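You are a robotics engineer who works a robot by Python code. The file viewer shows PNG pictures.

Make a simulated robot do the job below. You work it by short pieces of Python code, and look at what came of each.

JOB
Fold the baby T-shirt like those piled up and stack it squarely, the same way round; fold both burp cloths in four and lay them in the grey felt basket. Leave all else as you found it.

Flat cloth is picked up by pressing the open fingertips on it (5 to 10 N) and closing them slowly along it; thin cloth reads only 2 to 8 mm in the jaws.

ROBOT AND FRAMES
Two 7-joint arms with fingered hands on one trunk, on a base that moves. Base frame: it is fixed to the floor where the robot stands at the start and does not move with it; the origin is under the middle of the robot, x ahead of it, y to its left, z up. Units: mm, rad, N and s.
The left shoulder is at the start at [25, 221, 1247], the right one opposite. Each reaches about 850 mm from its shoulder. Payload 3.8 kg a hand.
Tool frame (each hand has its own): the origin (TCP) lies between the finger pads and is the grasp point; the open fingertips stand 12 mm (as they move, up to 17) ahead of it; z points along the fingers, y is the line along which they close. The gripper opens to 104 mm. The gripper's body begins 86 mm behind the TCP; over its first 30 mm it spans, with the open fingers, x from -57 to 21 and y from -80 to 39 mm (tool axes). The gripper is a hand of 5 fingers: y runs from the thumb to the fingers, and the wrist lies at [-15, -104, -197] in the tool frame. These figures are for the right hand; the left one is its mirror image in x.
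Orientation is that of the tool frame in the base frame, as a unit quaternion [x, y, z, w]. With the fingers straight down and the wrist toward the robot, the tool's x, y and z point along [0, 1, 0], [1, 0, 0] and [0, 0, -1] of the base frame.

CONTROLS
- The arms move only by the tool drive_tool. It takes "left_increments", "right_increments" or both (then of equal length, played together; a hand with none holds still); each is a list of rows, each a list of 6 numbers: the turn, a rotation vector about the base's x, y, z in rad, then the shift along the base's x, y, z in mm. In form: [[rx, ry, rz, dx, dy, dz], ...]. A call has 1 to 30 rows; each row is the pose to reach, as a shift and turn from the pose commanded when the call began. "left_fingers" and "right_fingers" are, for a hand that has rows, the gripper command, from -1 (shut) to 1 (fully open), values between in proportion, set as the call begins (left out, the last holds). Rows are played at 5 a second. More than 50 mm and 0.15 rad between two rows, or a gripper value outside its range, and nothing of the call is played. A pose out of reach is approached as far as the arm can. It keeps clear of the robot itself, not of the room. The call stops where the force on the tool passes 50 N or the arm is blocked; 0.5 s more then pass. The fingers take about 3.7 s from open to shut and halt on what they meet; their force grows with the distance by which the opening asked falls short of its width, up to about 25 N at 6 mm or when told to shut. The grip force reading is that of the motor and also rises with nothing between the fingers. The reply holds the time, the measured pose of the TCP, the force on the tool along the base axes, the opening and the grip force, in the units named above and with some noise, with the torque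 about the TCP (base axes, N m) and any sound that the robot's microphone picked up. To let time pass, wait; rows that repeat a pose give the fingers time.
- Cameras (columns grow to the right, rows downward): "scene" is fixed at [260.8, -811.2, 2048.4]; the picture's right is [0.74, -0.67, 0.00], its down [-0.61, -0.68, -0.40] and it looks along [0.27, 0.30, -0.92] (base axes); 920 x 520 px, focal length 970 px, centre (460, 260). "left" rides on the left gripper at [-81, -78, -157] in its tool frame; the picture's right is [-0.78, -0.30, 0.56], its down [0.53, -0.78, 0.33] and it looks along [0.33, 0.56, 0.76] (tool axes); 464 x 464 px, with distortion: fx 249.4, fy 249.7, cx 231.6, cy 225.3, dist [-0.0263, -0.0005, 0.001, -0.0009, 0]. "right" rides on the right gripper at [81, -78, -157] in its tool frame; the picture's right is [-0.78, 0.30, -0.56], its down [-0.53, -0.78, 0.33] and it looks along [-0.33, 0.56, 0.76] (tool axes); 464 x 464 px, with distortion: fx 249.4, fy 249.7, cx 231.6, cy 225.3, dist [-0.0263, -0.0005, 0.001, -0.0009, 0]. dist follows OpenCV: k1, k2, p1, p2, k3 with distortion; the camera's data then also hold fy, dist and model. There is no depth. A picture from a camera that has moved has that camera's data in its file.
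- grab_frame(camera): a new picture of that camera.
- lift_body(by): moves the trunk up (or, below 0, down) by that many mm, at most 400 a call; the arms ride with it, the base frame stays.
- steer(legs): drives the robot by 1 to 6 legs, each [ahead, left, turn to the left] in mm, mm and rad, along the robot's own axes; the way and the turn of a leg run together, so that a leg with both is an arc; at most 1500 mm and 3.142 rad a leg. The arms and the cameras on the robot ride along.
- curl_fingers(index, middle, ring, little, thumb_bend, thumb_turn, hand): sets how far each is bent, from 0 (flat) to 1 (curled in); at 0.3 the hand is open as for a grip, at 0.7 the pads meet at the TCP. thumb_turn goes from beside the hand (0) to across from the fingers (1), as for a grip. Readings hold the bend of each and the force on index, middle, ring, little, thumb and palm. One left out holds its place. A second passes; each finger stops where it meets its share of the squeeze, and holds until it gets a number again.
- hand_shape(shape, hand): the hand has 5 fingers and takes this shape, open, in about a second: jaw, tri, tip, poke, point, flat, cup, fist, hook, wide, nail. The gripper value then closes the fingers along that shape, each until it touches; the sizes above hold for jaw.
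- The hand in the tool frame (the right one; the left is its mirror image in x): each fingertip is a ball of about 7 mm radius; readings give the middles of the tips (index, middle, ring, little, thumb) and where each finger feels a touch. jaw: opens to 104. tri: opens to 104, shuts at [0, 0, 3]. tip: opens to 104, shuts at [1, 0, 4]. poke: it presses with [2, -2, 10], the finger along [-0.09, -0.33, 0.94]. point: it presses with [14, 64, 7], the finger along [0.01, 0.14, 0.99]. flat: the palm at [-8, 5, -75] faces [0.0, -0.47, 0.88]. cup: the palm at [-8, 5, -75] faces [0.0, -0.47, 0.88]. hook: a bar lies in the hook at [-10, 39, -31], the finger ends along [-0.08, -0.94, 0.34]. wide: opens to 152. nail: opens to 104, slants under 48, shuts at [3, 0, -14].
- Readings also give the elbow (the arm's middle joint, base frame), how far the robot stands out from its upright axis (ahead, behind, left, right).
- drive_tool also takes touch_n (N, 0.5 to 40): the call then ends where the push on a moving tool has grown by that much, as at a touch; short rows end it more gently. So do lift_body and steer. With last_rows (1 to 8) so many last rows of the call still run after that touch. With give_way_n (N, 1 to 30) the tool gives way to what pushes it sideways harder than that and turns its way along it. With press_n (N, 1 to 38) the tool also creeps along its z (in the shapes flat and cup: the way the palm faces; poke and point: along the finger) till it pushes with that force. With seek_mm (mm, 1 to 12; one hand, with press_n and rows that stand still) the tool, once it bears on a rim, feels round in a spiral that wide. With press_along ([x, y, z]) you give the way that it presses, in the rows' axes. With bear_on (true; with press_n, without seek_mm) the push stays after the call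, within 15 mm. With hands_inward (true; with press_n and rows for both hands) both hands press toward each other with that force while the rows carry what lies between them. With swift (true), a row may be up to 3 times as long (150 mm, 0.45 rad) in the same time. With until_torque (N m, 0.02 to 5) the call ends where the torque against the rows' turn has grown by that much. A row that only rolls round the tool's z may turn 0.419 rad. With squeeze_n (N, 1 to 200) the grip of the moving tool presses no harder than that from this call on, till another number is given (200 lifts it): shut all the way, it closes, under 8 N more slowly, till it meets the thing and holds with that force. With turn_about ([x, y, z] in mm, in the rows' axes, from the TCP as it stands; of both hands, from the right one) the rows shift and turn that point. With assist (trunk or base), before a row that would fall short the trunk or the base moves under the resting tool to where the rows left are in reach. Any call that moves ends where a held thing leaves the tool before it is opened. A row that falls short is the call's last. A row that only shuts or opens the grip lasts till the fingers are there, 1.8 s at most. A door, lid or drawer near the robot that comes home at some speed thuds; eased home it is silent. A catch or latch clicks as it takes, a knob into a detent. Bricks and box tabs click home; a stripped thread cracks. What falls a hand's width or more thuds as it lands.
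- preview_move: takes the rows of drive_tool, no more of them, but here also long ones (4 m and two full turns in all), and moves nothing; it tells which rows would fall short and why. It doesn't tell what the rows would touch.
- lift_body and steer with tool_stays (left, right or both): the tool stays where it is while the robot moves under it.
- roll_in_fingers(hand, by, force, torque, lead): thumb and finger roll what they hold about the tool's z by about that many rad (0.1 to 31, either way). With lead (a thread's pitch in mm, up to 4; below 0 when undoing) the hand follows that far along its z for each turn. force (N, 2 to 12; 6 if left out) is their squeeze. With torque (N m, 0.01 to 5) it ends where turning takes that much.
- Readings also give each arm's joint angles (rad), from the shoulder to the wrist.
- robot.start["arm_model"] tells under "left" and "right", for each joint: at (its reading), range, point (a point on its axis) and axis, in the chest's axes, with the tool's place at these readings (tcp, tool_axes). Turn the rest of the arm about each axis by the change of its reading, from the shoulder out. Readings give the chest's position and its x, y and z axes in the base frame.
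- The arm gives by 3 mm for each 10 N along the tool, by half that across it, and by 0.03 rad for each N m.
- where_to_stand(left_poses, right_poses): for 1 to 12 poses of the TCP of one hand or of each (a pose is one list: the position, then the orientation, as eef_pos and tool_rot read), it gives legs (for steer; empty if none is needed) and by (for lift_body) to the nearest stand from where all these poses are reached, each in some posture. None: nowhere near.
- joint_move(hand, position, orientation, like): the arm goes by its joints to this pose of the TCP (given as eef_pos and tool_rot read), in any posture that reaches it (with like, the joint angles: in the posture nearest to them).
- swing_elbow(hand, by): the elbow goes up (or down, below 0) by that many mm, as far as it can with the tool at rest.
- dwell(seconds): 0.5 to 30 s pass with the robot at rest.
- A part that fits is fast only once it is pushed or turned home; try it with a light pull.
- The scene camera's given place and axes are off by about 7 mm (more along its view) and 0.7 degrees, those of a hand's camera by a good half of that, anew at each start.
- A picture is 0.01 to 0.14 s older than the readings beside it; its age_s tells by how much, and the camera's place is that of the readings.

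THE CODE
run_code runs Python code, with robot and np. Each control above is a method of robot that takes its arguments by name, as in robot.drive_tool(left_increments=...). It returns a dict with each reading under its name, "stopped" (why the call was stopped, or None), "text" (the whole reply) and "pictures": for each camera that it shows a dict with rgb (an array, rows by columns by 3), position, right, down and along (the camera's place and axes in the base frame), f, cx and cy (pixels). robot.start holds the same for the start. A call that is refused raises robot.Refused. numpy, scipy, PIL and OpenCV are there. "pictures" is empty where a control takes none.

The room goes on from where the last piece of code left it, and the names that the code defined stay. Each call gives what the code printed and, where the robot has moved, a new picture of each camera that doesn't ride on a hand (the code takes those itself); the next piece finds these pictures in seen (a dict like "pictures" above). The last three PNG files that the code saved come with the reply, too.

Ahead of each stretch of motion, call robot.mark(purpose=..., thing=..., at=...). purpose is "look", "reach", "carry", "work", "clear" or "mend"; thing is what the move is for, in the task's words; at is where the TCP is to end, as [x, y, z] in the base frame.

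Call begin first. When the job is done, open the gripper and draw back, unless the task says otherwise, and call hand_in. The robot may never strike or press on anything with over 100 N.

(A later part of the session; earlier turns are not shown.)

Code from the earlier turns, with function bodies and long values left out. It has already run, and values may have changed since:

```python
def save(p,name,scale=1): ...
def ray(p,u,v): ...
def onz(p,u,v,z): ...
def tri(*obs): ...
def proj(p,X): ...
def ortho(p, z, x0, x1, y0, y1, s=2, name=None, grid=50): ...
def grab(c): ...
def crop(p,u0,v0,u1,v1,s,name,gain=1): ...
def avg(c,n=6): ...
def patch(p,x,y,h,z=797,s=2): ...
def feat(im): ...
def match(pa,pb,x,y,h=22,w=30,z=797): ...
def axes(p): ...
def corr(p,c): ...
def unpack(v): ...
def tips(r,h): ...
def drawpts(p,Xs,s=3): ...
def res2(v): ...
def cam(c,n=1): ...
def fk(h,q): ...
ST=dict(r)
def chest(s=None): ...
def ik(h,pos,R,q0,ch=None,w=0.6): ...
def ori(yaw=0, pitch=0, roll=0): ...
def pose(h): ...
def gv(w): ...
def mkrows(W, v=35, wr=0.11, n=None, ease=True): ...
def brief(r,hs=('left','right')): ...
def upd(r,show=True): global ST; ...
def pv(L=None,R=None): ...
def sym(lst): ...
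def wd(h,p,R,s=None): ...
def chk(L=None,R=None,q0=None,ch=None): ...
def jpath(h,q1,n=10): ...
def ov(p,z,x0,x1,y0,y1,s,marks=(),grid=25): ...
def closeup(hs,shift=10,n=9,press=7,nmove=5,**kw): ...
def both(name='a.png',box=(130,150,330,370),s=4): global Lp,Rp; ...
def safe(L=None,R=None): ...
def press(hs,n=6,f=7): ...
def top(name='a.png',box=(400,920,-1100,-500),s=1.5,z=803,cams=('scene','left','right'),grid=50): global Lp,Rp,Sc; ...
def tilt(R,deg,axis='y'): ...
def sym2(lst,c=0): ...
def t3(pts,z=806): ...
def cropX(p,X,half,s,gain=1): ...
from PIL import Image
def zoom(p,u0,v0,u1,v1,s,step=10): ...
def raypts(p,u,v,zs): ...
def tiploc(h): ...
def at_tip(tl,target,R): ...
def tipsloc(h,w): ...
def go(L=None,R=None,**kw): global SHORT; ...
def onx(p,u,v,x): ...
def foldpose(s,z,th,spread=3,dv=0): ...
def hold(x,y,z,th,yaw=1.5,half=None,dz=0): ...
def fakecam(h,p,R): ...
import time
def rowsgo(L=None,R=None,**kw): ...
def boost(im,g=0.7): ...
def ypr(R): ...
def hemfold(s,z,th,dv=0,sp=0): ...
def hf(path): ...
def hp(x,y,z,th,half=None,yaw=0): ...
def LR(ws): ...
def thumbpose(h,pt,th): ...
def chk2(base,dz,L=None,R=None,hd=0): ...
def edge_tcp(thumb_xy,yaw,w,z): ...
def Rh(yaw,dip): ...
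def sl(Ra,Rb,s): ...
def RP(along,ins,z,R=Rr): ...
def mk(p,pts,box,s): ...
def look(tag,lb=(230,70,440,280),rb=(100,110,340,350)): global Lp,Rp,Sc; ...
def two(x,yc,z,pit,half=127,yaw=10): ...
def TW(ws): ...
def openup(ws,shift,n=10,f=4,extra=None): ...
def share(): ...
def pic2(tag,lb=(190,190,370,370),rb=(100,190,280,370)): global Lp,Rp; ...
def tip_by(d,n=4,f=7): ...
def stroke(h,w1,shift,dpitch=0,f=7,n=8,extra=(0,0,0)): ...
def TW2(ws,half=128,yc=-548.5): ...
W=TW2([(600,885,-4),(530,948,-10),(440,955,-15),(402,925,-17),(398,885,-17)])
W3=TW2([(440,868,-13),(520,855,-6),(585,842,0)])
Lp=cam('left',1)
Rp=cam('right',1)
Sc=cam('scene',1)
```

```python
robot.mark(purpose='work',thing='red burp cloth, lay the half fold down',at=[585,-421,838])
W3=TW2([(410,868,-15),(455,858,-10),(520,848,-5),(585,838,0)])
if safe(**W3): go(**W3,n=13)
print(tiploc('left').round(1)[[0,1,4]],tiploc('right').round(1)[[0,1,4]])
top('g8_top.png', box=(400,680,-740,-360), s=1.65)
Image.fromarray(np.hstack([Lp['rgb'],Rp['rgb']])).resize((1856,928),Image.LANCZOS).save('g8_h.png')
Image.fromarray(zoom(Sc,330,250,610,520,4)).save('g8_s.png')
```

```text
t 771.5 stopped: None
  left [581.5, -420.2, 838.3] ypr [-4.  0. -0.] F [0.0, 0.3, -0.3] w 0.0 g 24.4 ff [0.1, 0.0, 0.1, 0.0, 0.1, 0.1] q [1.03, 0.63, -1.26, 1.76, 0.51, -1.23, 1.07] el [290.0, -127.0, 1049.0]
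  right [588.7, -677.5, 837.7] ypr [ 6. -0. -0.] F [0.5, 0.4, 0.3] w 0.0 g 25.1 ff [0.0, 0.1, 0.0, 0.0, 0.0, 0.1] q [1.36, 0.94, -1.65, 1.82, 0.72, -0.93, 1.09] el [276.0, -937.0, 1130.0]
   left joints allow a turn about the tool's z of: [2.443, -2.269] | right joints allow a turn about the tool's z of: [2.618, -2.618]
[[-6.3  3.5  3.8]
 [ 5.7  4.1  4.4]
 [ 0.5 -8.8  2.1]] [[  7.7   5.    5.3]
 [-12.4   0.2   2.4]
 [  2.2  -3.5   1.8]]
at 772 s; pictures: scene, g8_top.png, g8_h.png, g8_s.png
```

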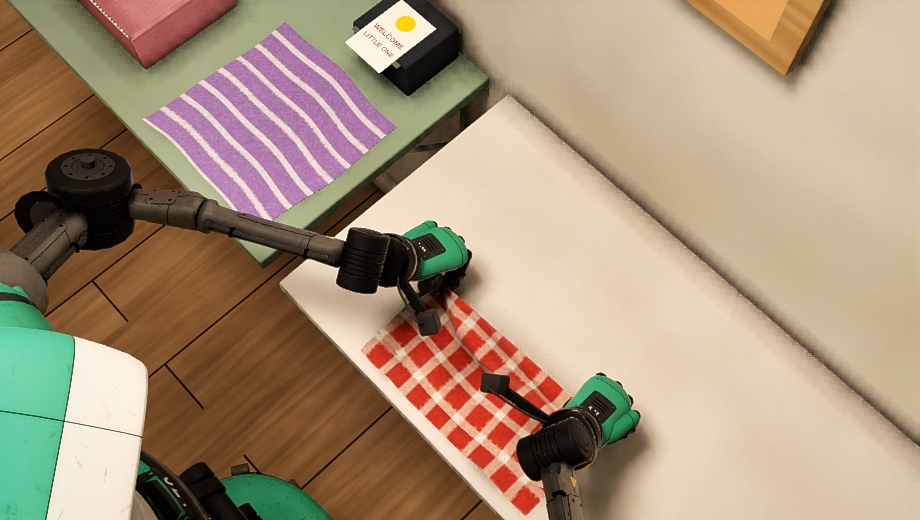

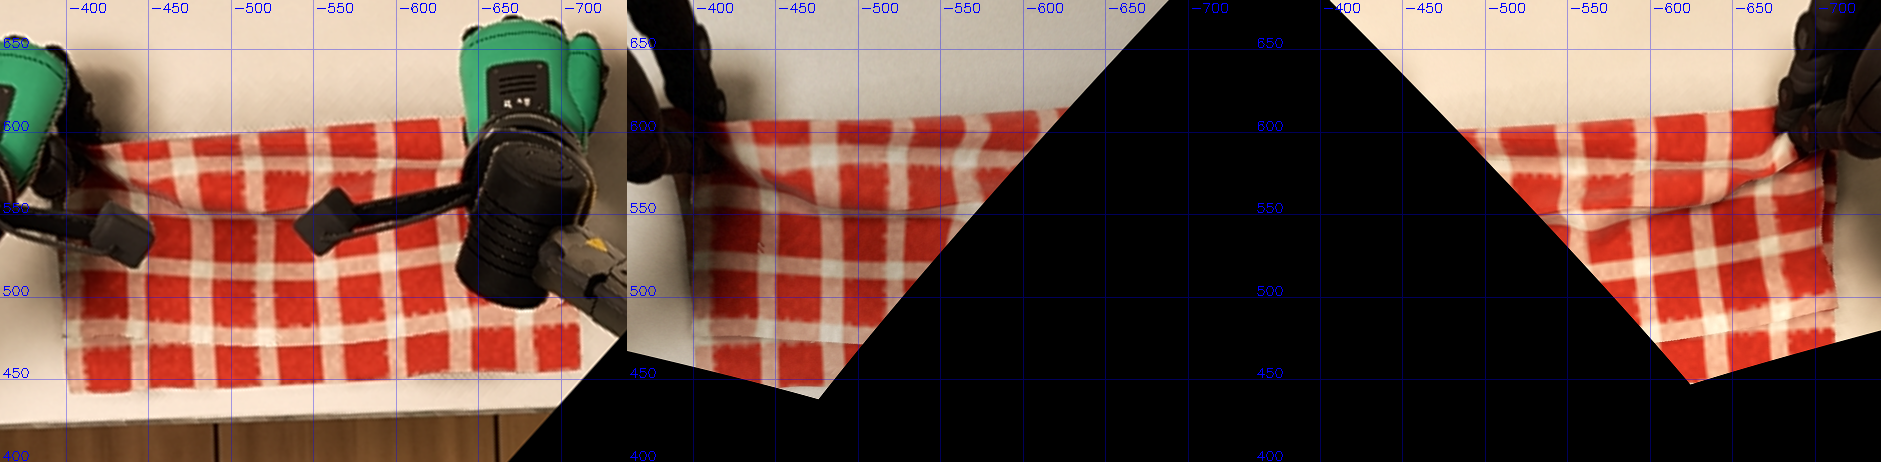

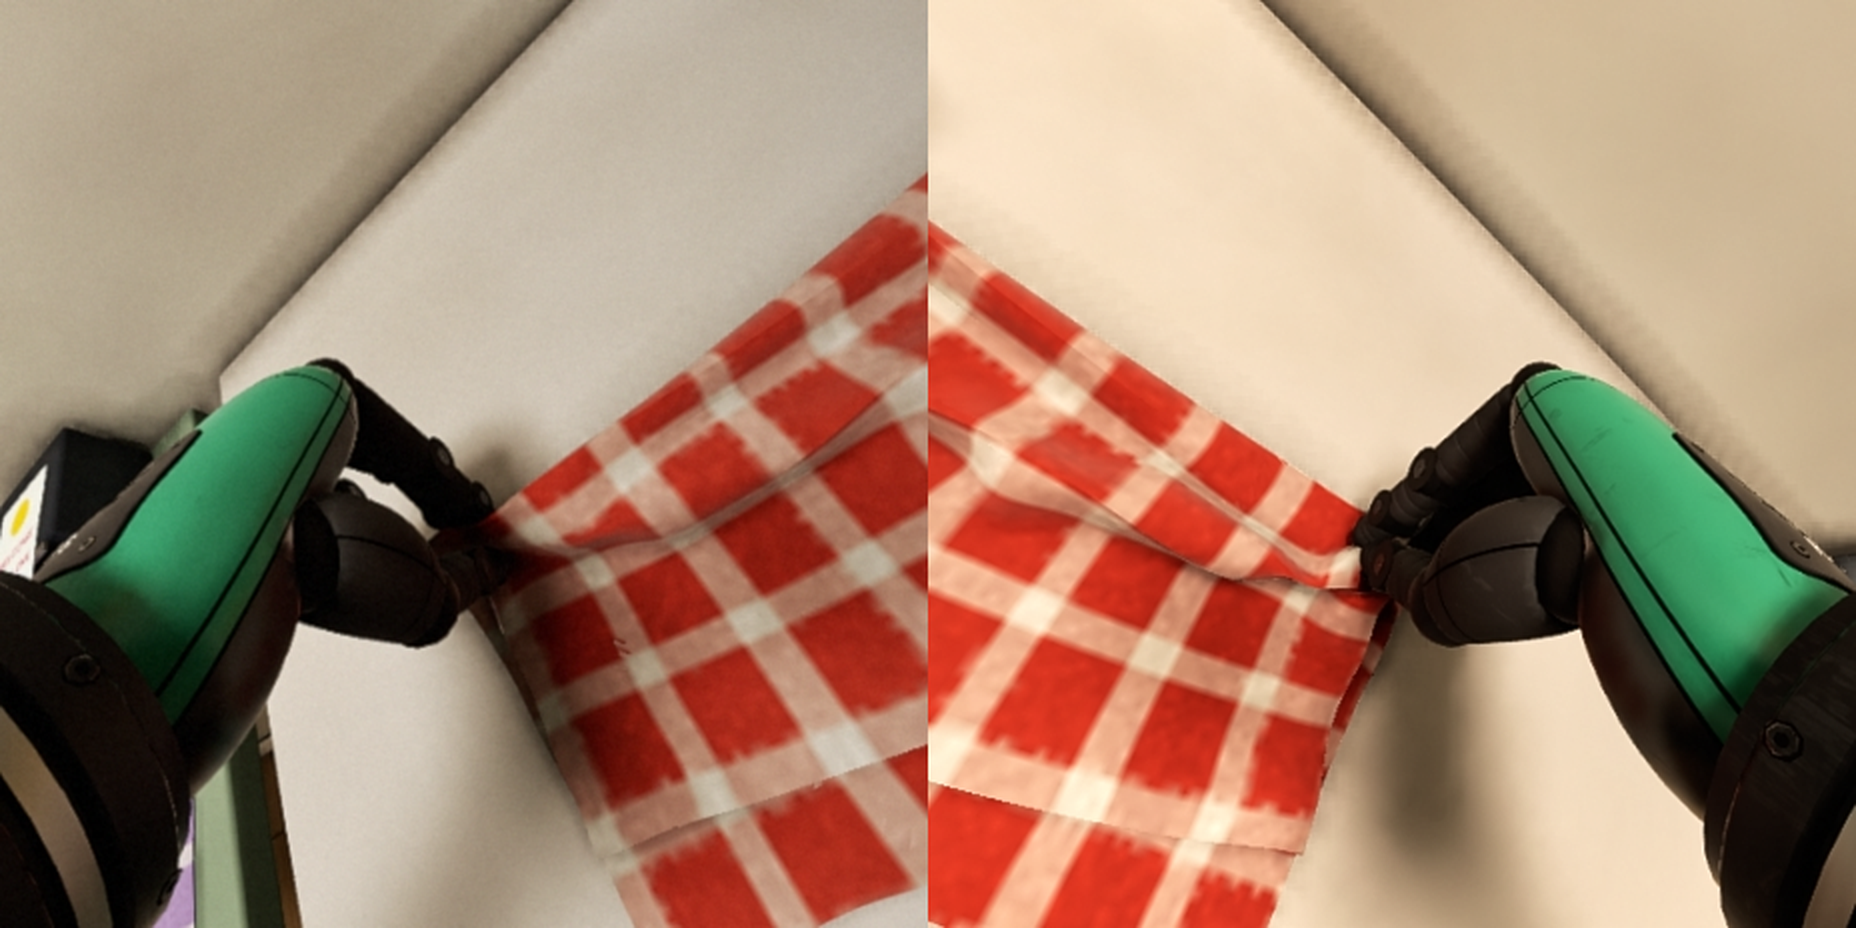

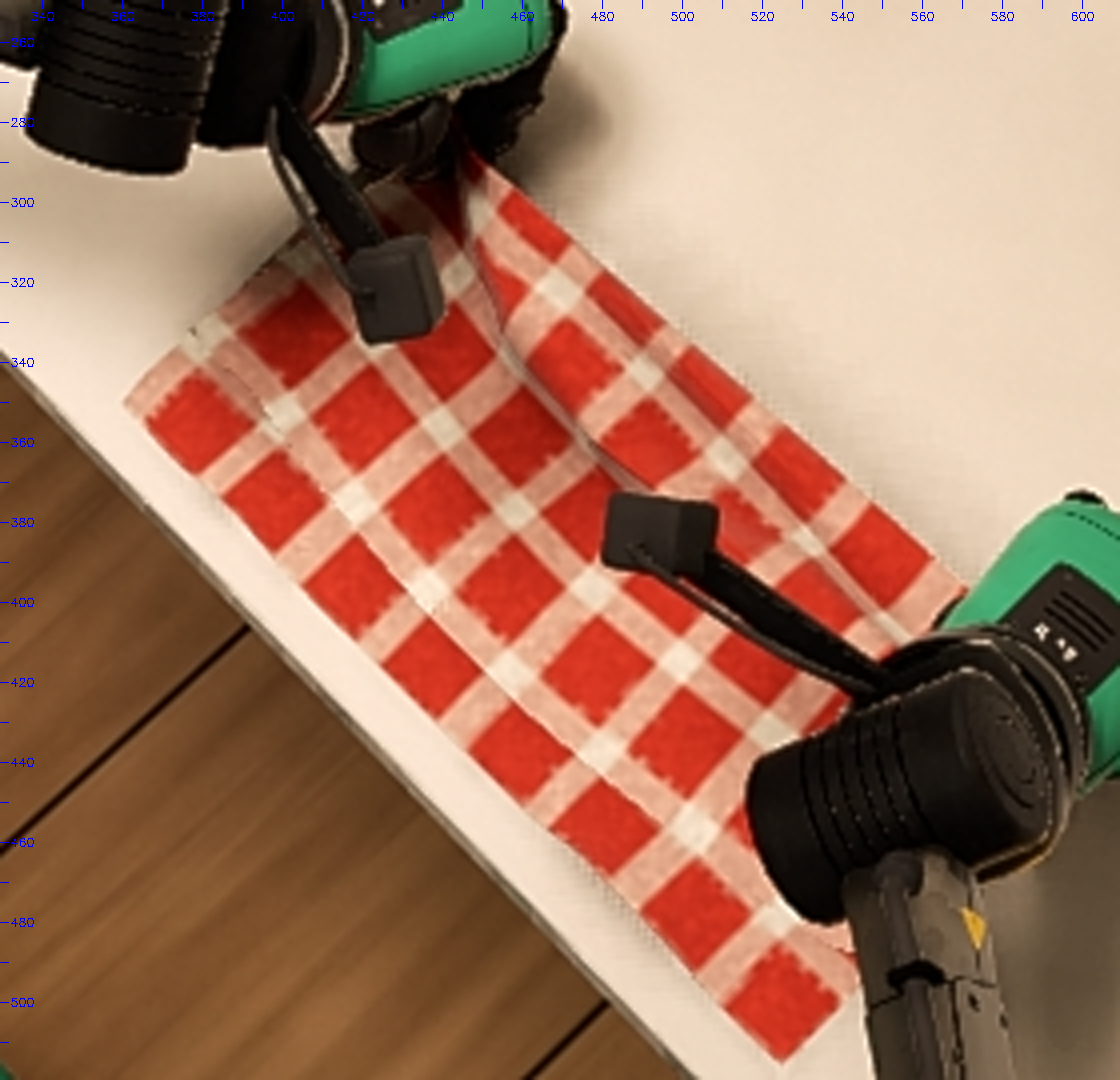

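```python
W3=TW2([(594,828,0),(598,820,0)])
go(**W3,n=4)
robot.mark(purpose='clear',thing='red burp cloth',at=[575,-418,850])
pl,_=pose('left');pr,_=pose('right')
go(L=[(pl+[-2,0,0],None)],R=[(pr+[-2,0,0],None)],n=4,lw=56,rw=56)
RLa,RRa=ori(-4,1),ori(4,1)
go(L=[(pl+[-4,0,18],None),((575,-420,852),RLa)],R=[(pr+[-4,0,18],None),((583,-686,852),RRa)],n=6)
top('g9_top.png', box=(420,680,-740,-360), s=1.65)
Image.fromarray(np.hstack([Lp['rgb'],Rp['rgb']])).resize((1856,928),Image.LANCZOS).save('g9_h.png')
Image.fromarray(zoom(Sc,330,250,610,520,4)).save('g9_s.png')
```

```text
t 772.9 stopped: None
  left [595.0, -421.1, 820.5] ypr [-4.  0.  0.] F [-0.1, 0.4, -0.1] w 0.0 g 24.8 ff [0.0, 0.0, 0.1, 0.0, 0.1, 0.0] q [1.02, 0.59, -1.27, 1.68, 0.48, -1.18, 1.05] el [292.1, -136.9, 1043.1]
  right [601.0, -676.5, 820.4] ypr [6. 0. 0.] F [0.4, -0.2, 0.7] w 0.0 g 25.5 ff [0.1, 0.0, 0.0, 0.0, 0.1, 0.0] q [1.32, 0.9, -1.65, 1.74, 0.7, -0.87, 1.09] el [281.9, -929.0, 1122.0]
   left joints allow a turn about the tool's z of: [2.094, -2.094] | right joints allow a turn about the tool's z of: [2.618, -0.524]
t 775.0 stopped: None
  left [593.0, -420.5, 820.5] ypr [-4.  0.  0.] F [-0.1, 0.5, -0.1] w 55.6 g 0.2 ff [0.0, 0.0, 0.0, 0.0, 0.0, 0.1] q [1.01, 0.59, -1.27, 1.68, 0.48, -1.18, 1.06] el [292.2, -136.2, 1041.9]
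  right [597.8, -676.7, 820.6] ypr [6. 0. 0.] F [0.7, -0.2, 0.2] w 55.6 g 0.0 ff [0.1, 0.0, 0.0, 0.1, 0.0, 0.0] q [1.32, 0.91, -1.65, 1.75, 0.69, -0.88, 1.1] el [280.1, -931.1, 1122.1]
   left joints allow a turn about the tool's z of: [2.269, -2.094] | right joints allow a turn about the tool's z of: [2.618, -0.524]
t 776.6 stopped: None
  left [575.3, -420.1, 851.5] ypr [-3.  0.  0.] F [-0.1, 0.6, -0.2] w 55.6 g 0.0 ff [0.0, 0.0, 0.0, 0.0, 0.1, 0.0] q [1.04, 0.64, -1.26, 1.81, 0.51, -1.26, 1.09] el [289.9, -124.0, 1054.0]
  right [583.1, -685.6, 852.1] ypr [4. 1. 0.] F [0.7, 0.0, 0.1] w 55.6 g 0.1 ff [0.1, 0.1, 0.0, 0.0, 0.0, 0.0] q [1.35, 0.99, -1.62, 1.87, 0.7, -0.96, 1.13] el [266.0, -946.0, 1134.1]
   left joints allow a turn about the tool's z of: [2.793, -2.618] | right joints allow a turn about the tool's z of: [2.443, -3.316]
at 777 s; pictures: scene, g9_top.png, g9_h.png, g9_s.png
```

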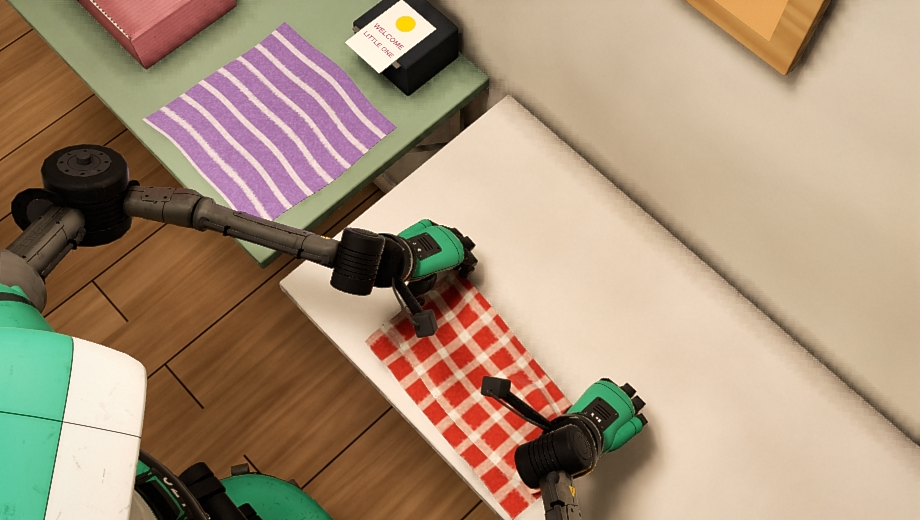

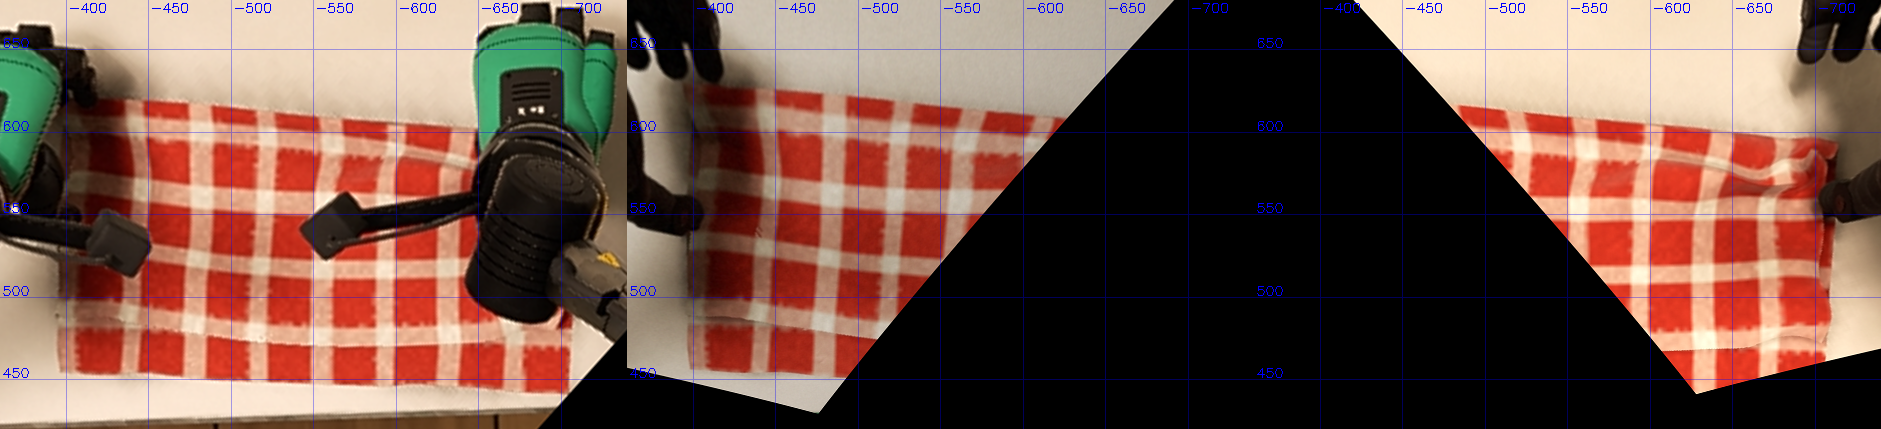

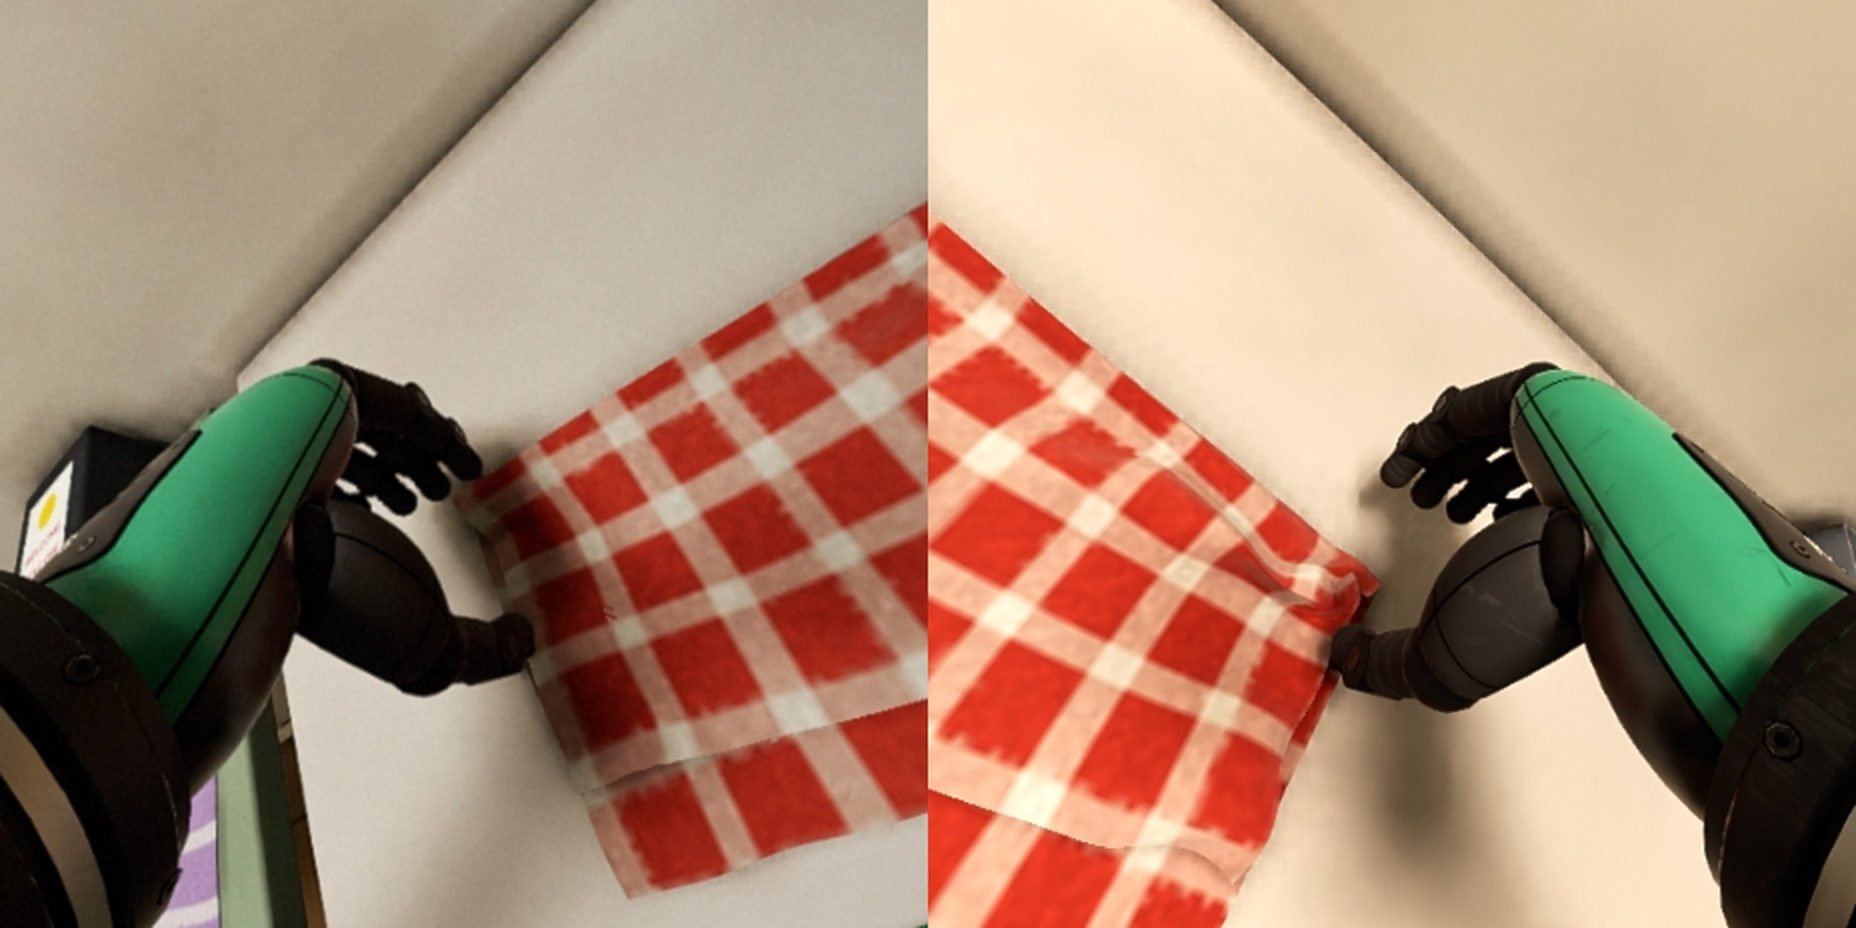

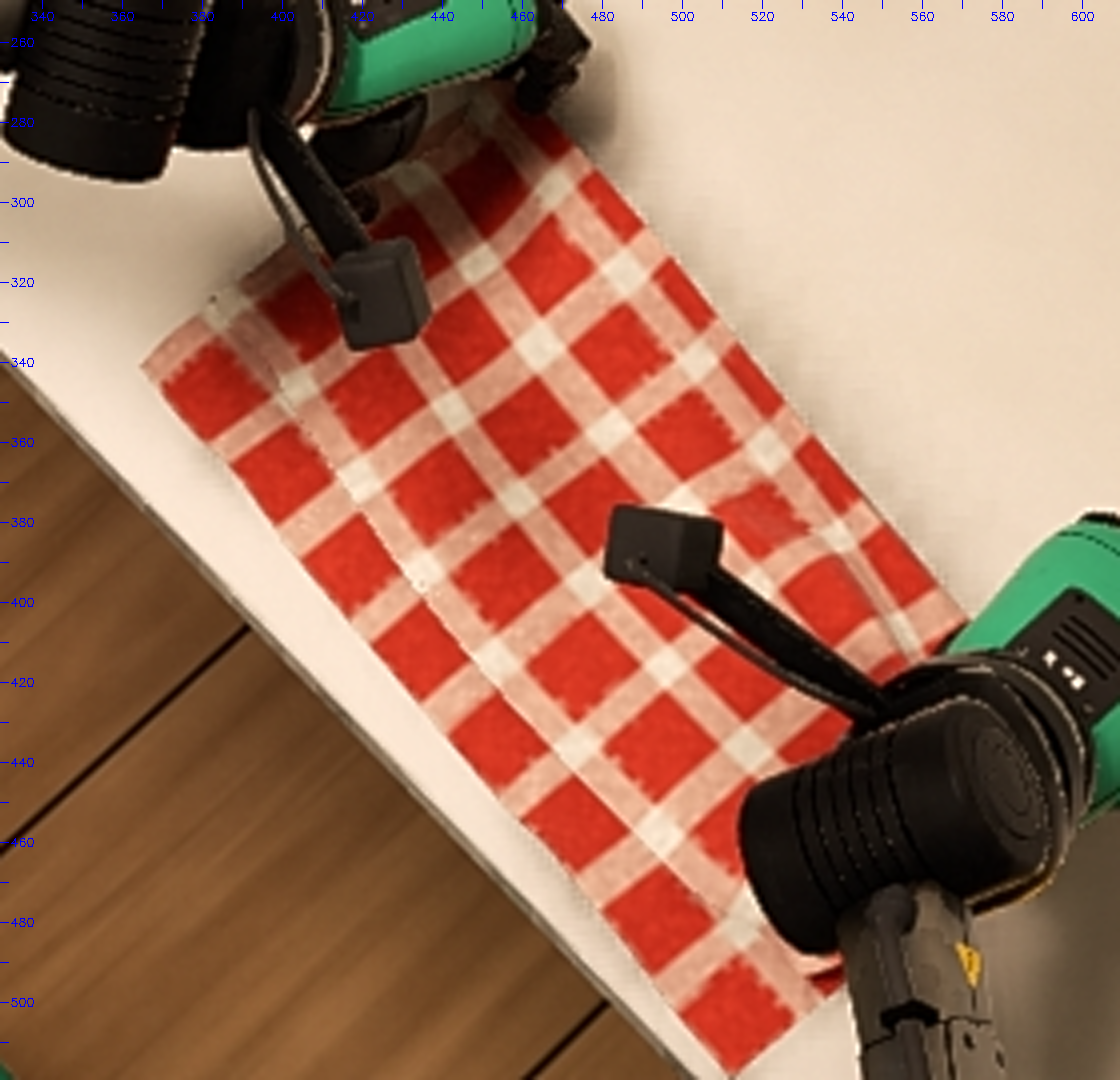

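```python
RLg,RRg=ori(-25,50),ori(25,50)
def TP(R,tip,w): return at_tip(np.array([0,-(w/2+7.5),3.]),tip,R)
Lw=[(TP(RLg,[372,-424,800],36),RLg),(TP(RLg,[380,-424,782],36),RLg),(TP(RLg,[411,-424,782],36),RLg),([418,-424,818],RLg),([560,-424,930],RLg),([681,-424,905],RLg),([470,-424,820],RLg)]
Rw=[(TP(RRg,[380,-682,800],36),RRg),(TP(RRg,[388,-682,782],36),RRg),(TP(RRg,[420,-682,782],36),RRg),([427,-682,818],RRg),([565,-682,930],RRg),([686,-682,905],RRg),([475,-682,820],RRg)]
pre=dict(L=[([420,-424,850],ori(-10,10))],R=[([430,-682,850],ori(10,10))])
chk(L=pre['L']+Lw,R=pre['R']+Rw);print(safe(L=pre['L']+Lw,R=pre['R']+Rw))
print(ST['stands out'],ST['chest position'])
top('h0_top.png', box=(400,660,-740,-360), s=3,cams=('scene',),grid=25)
```

```text
l [ 420 -424  850] d 286 [ 0.65  0.89 -1.26  2.39  0.02 -1.34  1.25] 0.0 [ 197.  -69. 1023.]
l [ 385. -430.  821.] d 346 [ 0.29  1.03 -1.43  2.16 -1.46 -0.94  2.03] 0.0 [ 118.  -43. 1022.]
l [ 393. -430.  803.] d 365 [ 0.18  0.98 -1.3   2.08 -1.53 -0.87  2.07] 0.0 [ 104.  -52. 1008.]
l [ 424. -430.  803.] d 377 [ 0.17  0.94 -1.19  2.04 -1.5  -0.78  2.08] 0.0 [105. -59. 999.]
l [ 418 -424  818] d 361 [ 0.11  0.98 -1.14  2.1  -1.49 -0.77  2.05] 0.0 [  96.  -52. 1007.]
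l [ 560 -424  930] d 361 [ 0.5   0.93 -1.    2.1  -0.77 -0.55  1.62] 0.0 [ 171.  -58. 1021.]
l [ 681 -424  905] d 475 [ 0.62  0.61 -0.87  1.6  -0.72 -0.25  1.51] 0.0 [ 223. -127.  985.]
l [ 470 -424  820] d 383 [ 0.14  0.89 -1.01  2.01 -1.43 -0.62  2.03] 0.0 [105. -67. 991.]
r [ 430 -682  850] d 269 [ 0.85  1.36 -1.42  2.45  0.11 -0.97  1.38] 0.0 [ 156. -999. 1130.]
r [ 393. -676.  821.] d 349 [ 0.35  1.34 -1.49  2.14 -1.62 -0.99  2.42] 0.0 [ 117. -998. 1102.]
r [ 401. -676.  803.] d 369 [ 0.24  1.28 -1.36  2.07 -1.66 -0.95  2.45] 0.0 [ 112. -992. 1085.]
r [ 433. -676.  803.] d 381 [ 0.24  1.24 -1.27  2.02 -1.64 -0.86  2.47] 0.0 [ 117. -988. 1075.]
r [ 427 -682  818] d 366 [ 0.2   1.3  -1.22  2.08 -1.63 -0.87  2.46] 0.0 [ 111. -994. 1089.]
r [ 565 -682  930] d 365 [ 0.28  1.22 -0.76  2.08 -1.14 -0.4   2.18] 0.0 [ 134. -988. 1081.]
r [ 686 -682  905] d 478 [ 0.44  0.74 -0.57  1.58 -0.94  0.    1.74] 0.0 [ 189. -905.  989.]
r [ 475 -682  820] d 386 [ 0.12  1.21 -0.99  2.   -1.64 -0.7   2.49] 0.0 [ 110. -984. 1066.]
True
[600.0, 350.0, 440.0, 520.0] [45.3, -500.0, 1196.6]
at 777 s; pictures: scene, h0_top.png
```

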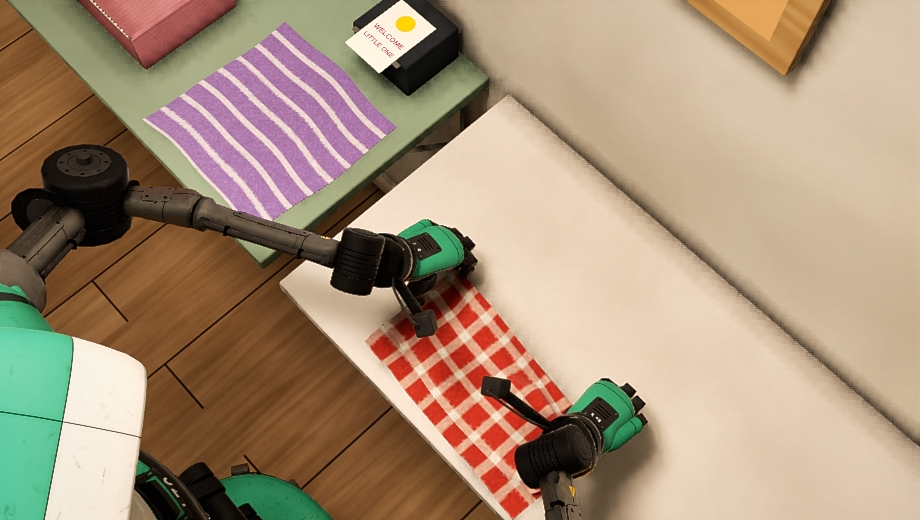

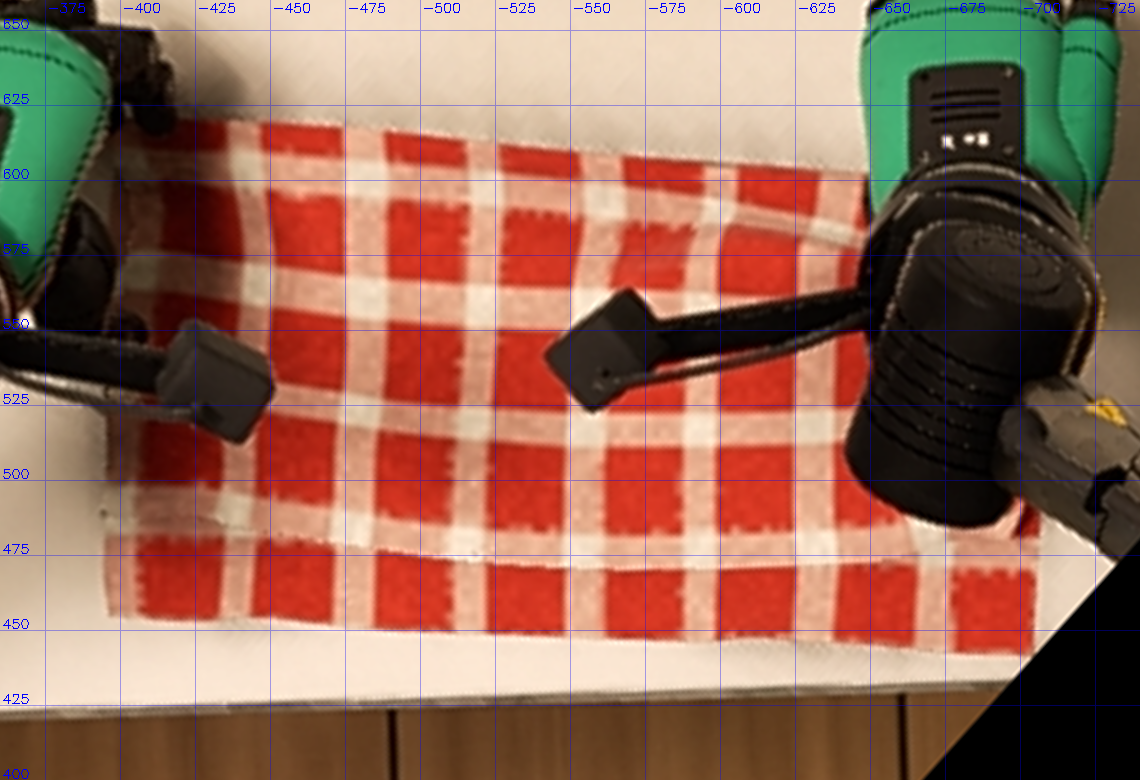

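```python
robot.mark(purpose='mend',thing='red burp cloth, slide its edges over the table front',at=[417,-425,816])
RLa,RRa=ori(-6,-8),ori(2,-8)
fl=np.array([2.,22.5,4]);fr=np.array([-2.,22.5,4])
a=at_tip(fl,[528,-424,814],RLa);b=at_tip(fr,[513,-678,813],RRa)
go(L=[(a+[8,0,24],RLa),(a,RLa)],R=[(b+[8,0,24],RRa),(b,RRa)],n=8,lw=30,rw=30)
press(['left','right'],4,4);share()
dl=np.array([-88,0,0.]);dr=np.array([-65,0,0.]);ss=[0.05,0.16,0.32,0.5,0.68,0.84,0.95,1]
upd(robot.drive_tool(left_increments=[[0,0,0,*(dl*s).round(2)] for s in ss],right_increments=[[0,0,0,*(dr*s).round(2)] for s in ss],press_n=4,press_along=[0,0,-1]))
top('h1_top.png', box=(340,600,-740,-360), s=1.65)
Image.fromarray(np.hstack([Lp['rgb'],Rp['rgb']])).resize((1856,928),Image.LANCZOS).save('h1_h.png')
```

```text
t 778.7 stopped: None
  left [506.1, -424.2, 821.3] ypr [-6. -8. -0.] F [-0.2, 0.2, -0.1] w 31.7 g 0.1 ff [0.1, 0.0, 0.0, 0.1, 0.0, 0.0] q [0.97, 0.69, -1.28, 1.93, 0.57, -1.33, 1.09] el [273.0, -111.9, 1042.0]
  right [491.9, -676.9, 819.2] ypr [ 2. -8. -0.] F [0.4, 0.5, -0.1] w 30.4 g 0.1 ff [0.1, 0.0, 0.0, 0.0, 0.1, 0.0] q [1.3, 1.06, -1.68, 2.08, 0.7, -1.09, 1.24] el [246.8, -959.1, 1129.0]
   left joints allow a turn about the tool's z of: [3.665, -2.094] | right joints allow a turn about the tool's z of: [2.094, -3.665]
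t 780.0 stopped: None
  left [505.5, -423.8, 818.9] ypr [-6. -7. -0.] F [0.7, 0.5, 5.4] w 30.4 g 0.0 ff [0.0, 0.0, 0.0, 0.2, 0.0, 0.0] q [0.96, 0.69, -1.28, 1.93, 0.56, -1.32, 1.09] el [270.8, -112.2, 1041.1]
  right [491.1, -677.0, 816.1] ypr [ 2. -8. -0.] F [1.1, 0.3, 3.8] w 30.4 g 0.0 ff [0.0, 0.0, 0.0, 0.1, 0.1, 0.0] q [1.29, 1.06, -1.68, 2.07, 0.69, -1.08, 1.25] el [246.9, -958.0, 1127.9]
   left joints allow a turn about the tool's z of: [3.665, -2.094] | right joints allow a turn about the tool's z of: [2.094, -3.665]
left Fz 5.4 centre of load along y 22.1 half gap 22.7 [-0.01 -0.12  0.02]
right Fz 3.8 centre of load along y 5.0 half gap 22.7 [-0.03 -0.02  0.02]
t 782.1 stopped: None
  left [417.8, -424.6, 818.4] ypr [-6. -7. -0.] F [0.9, 0.3, 4.4] w 30.7 g 0.0 ff [0.0, 0.1, 0.0, 0.0, 0.1, 0.0] q [0.84, 0.8, -1.32, 2.22, 0.42, -1.43, 1.24] el [239.0, -87.9, 1031.9]
  right [425.8, -676.8, 816.4] ypr [ 2. -8. -0.] F [1.2, 0.2, 3.5] w 30.9 g 0.1 ff [0.0, 0.0, 0.1, 0.1, 0.1, 0.0] q [1.22, 1.17, -1.7, 2.29, 0.55, -1.14, 1.36] el [216.0, -977.0, 1128.0]
   left joints allow a turn about the tool's z of: [4.014, -1.745] | right joints allow a turn about the tool's z of: [1.745, -4.014]
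at 782 s; pictures: scene, h1_top.png, h1_h.png
```

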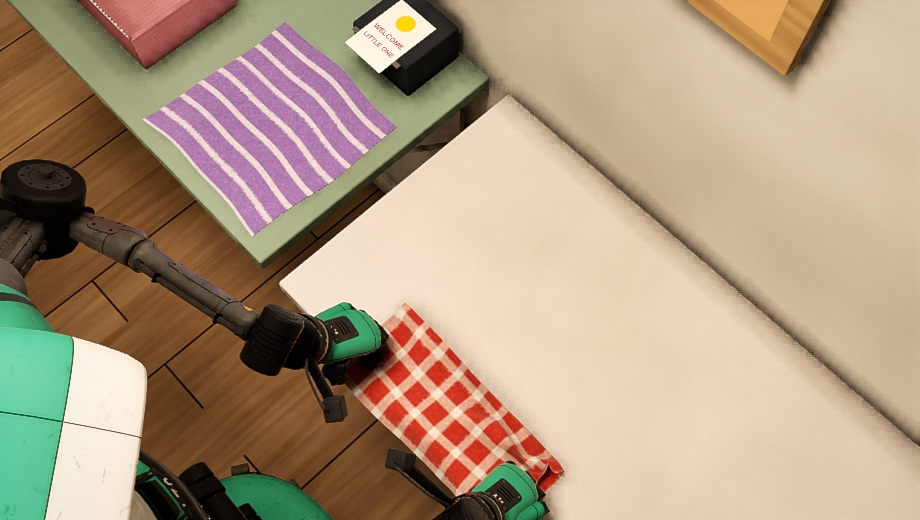

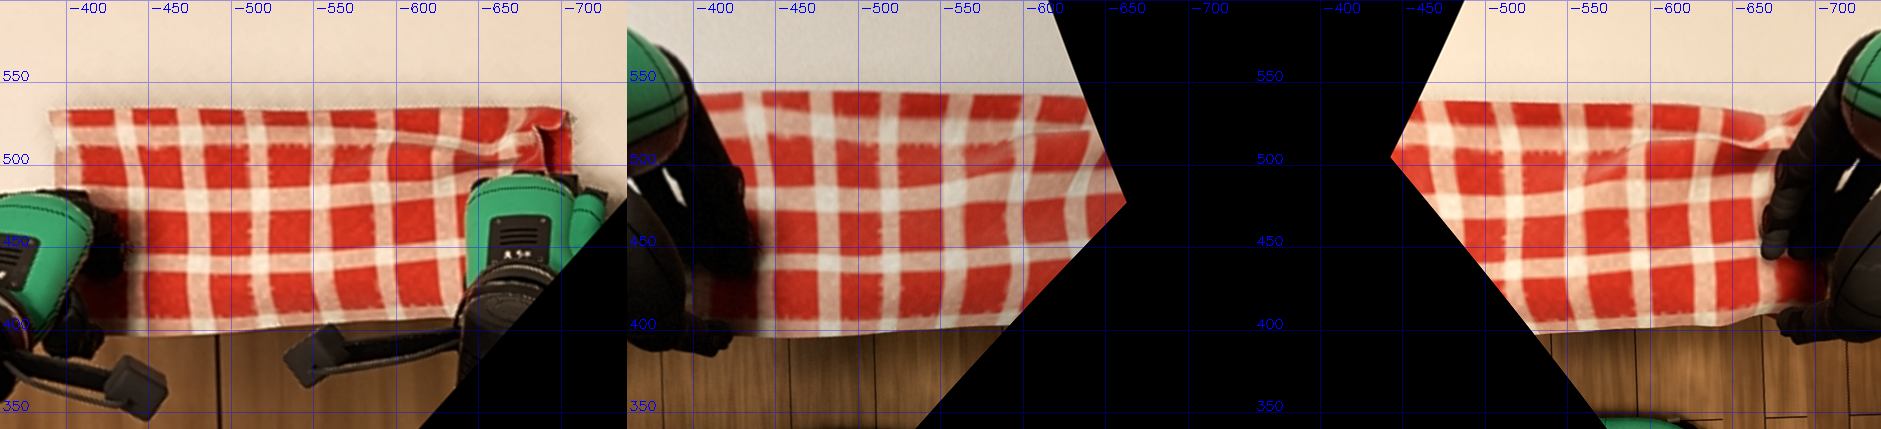

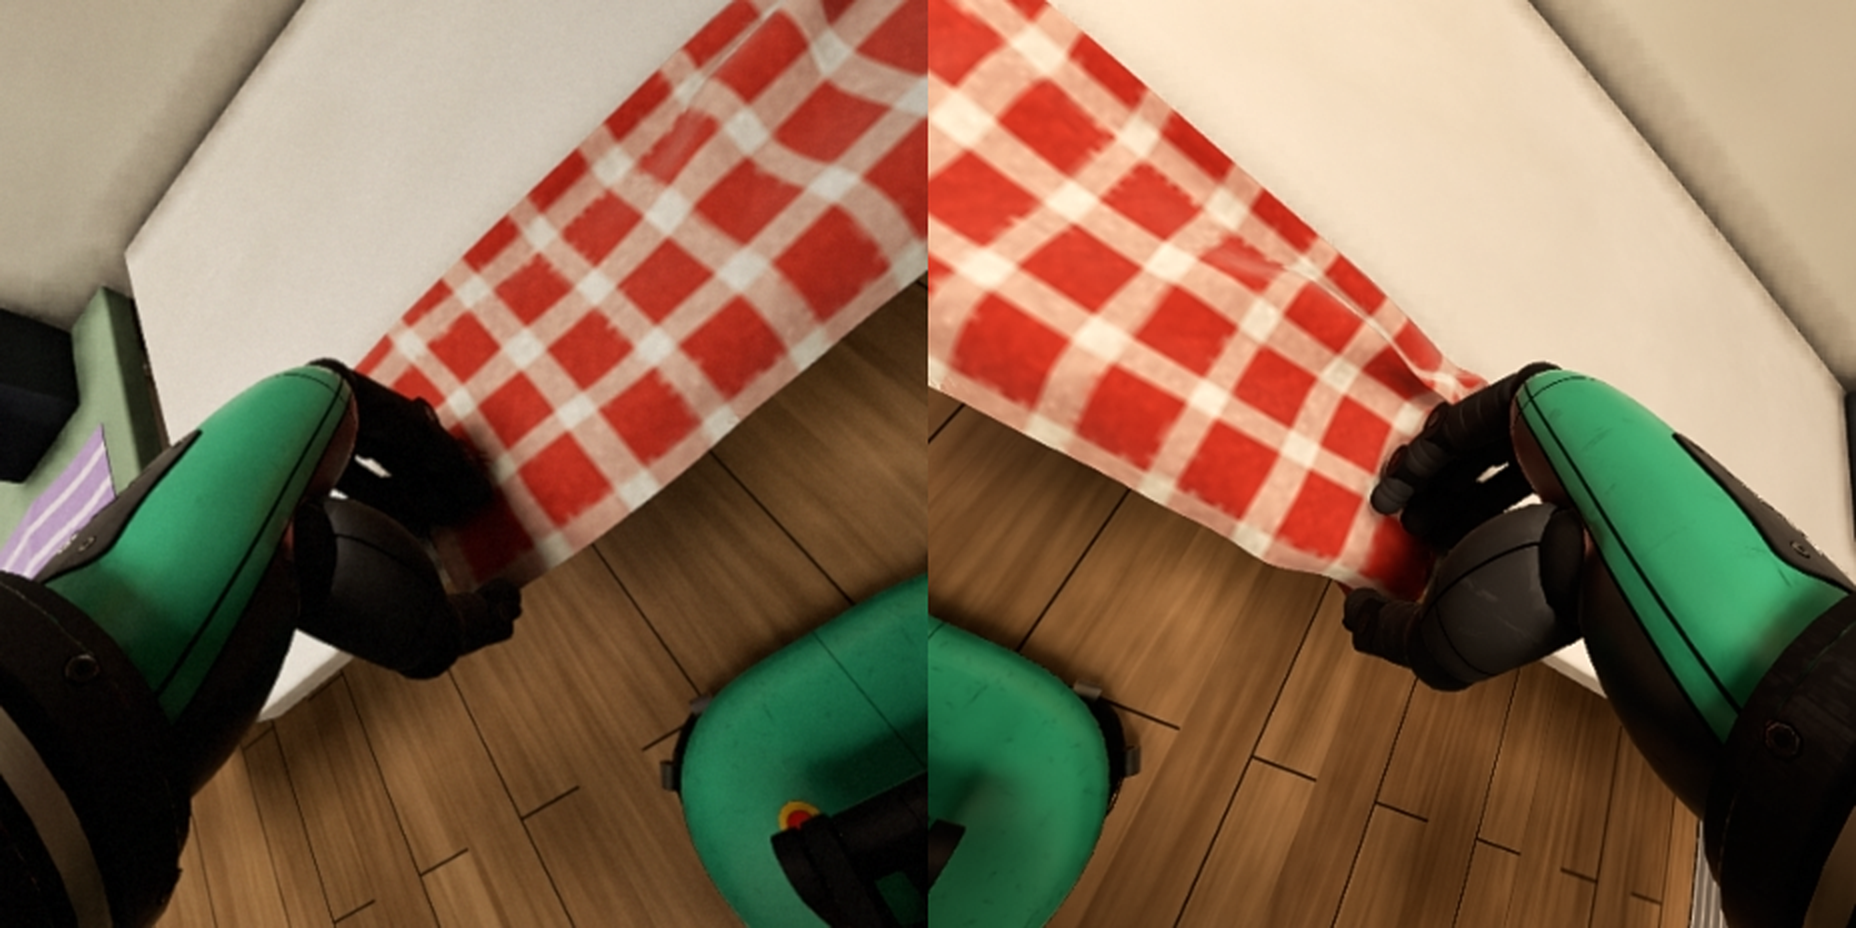

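```python
robot.mark(purpose='reach',thing='red burp cloth, top edge',at=[424,-428,803])
pl,Rl0=pose('left');pr,Rr0=pose('right')
L=[(pl+[-3,0,14],ori(-8,-4)),((392,-426,832),ori(-16,22)),(TP(RLg,[374,-421,786],36),RLg)]
R=[(pr+[-3,0,14],ori(5,-4)),((402,-678,832),ori(15,22)),(TP(RRg,[385,-682,786],36),RRg)]
if safe(L=L,R=R): go(L=L,R=R,n=14,lw=36,rw=36)
print(tips(ST,'left').round(0),tips(ST,'right').round(0))
Lp=cam('left',4);Rp=cam('right',4);Sc=cam('scene',2)
Image.fromarray(np.hstack([Lp['rgb'],Rp['rgb']])).resize((1856,928),Image.LANCZOS).save('h2_h.png')
pic2('h2_z',lb=(190,170,370,350),rb=(100,170,280,350))
```

```text
t 785.6 stopped: None
  left [386.0, -426.5, 805.1] ypr [-25.  50.   1.] F [1.0, 1.5, -1.2] w 36.9 g 0.1 ff [0.0, 0.0, 0.1, 0.0, 0.0, 0.0] q [0.47, 1.02, -1.63, 2.11, -1.44, -1.03, 2.08] el [142.9, -45.0, 1025.0]
  right [397.0, -676.3, 806.0] ypr [25. 50. -0.] F [0.2, -2.0, 1.9] w 36.1 g 0.0 ff [0.0, 0.0, 0.0, 0.0, 0.0, 0.0] q [0.73, 1.29, -1.9, 2.09, -1.57, -1.08, 2.42] el [146.9, -992.0, 1098.9]
   left joints allow a turn about the tool's z of: [4.887, -2.967] | right joints allow a turn about the tool's z of: [3.491, -1.396]
[[ 401. -440.  822.]
 [ 409. -426.  822.]
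 [ 414. -409.  825.]
 [ 412. -392.  835.]
 [ 373. -420.  783.]] [[ 412. -663.  822.]
 [ 419. -678.  823.]
 [ 424. -695.  826.]
 [ 423. -711.  835.]
 [ 384. -683.  785.]]
at 786 s; pictures: scene, h2_h.png, h2_z.png
```

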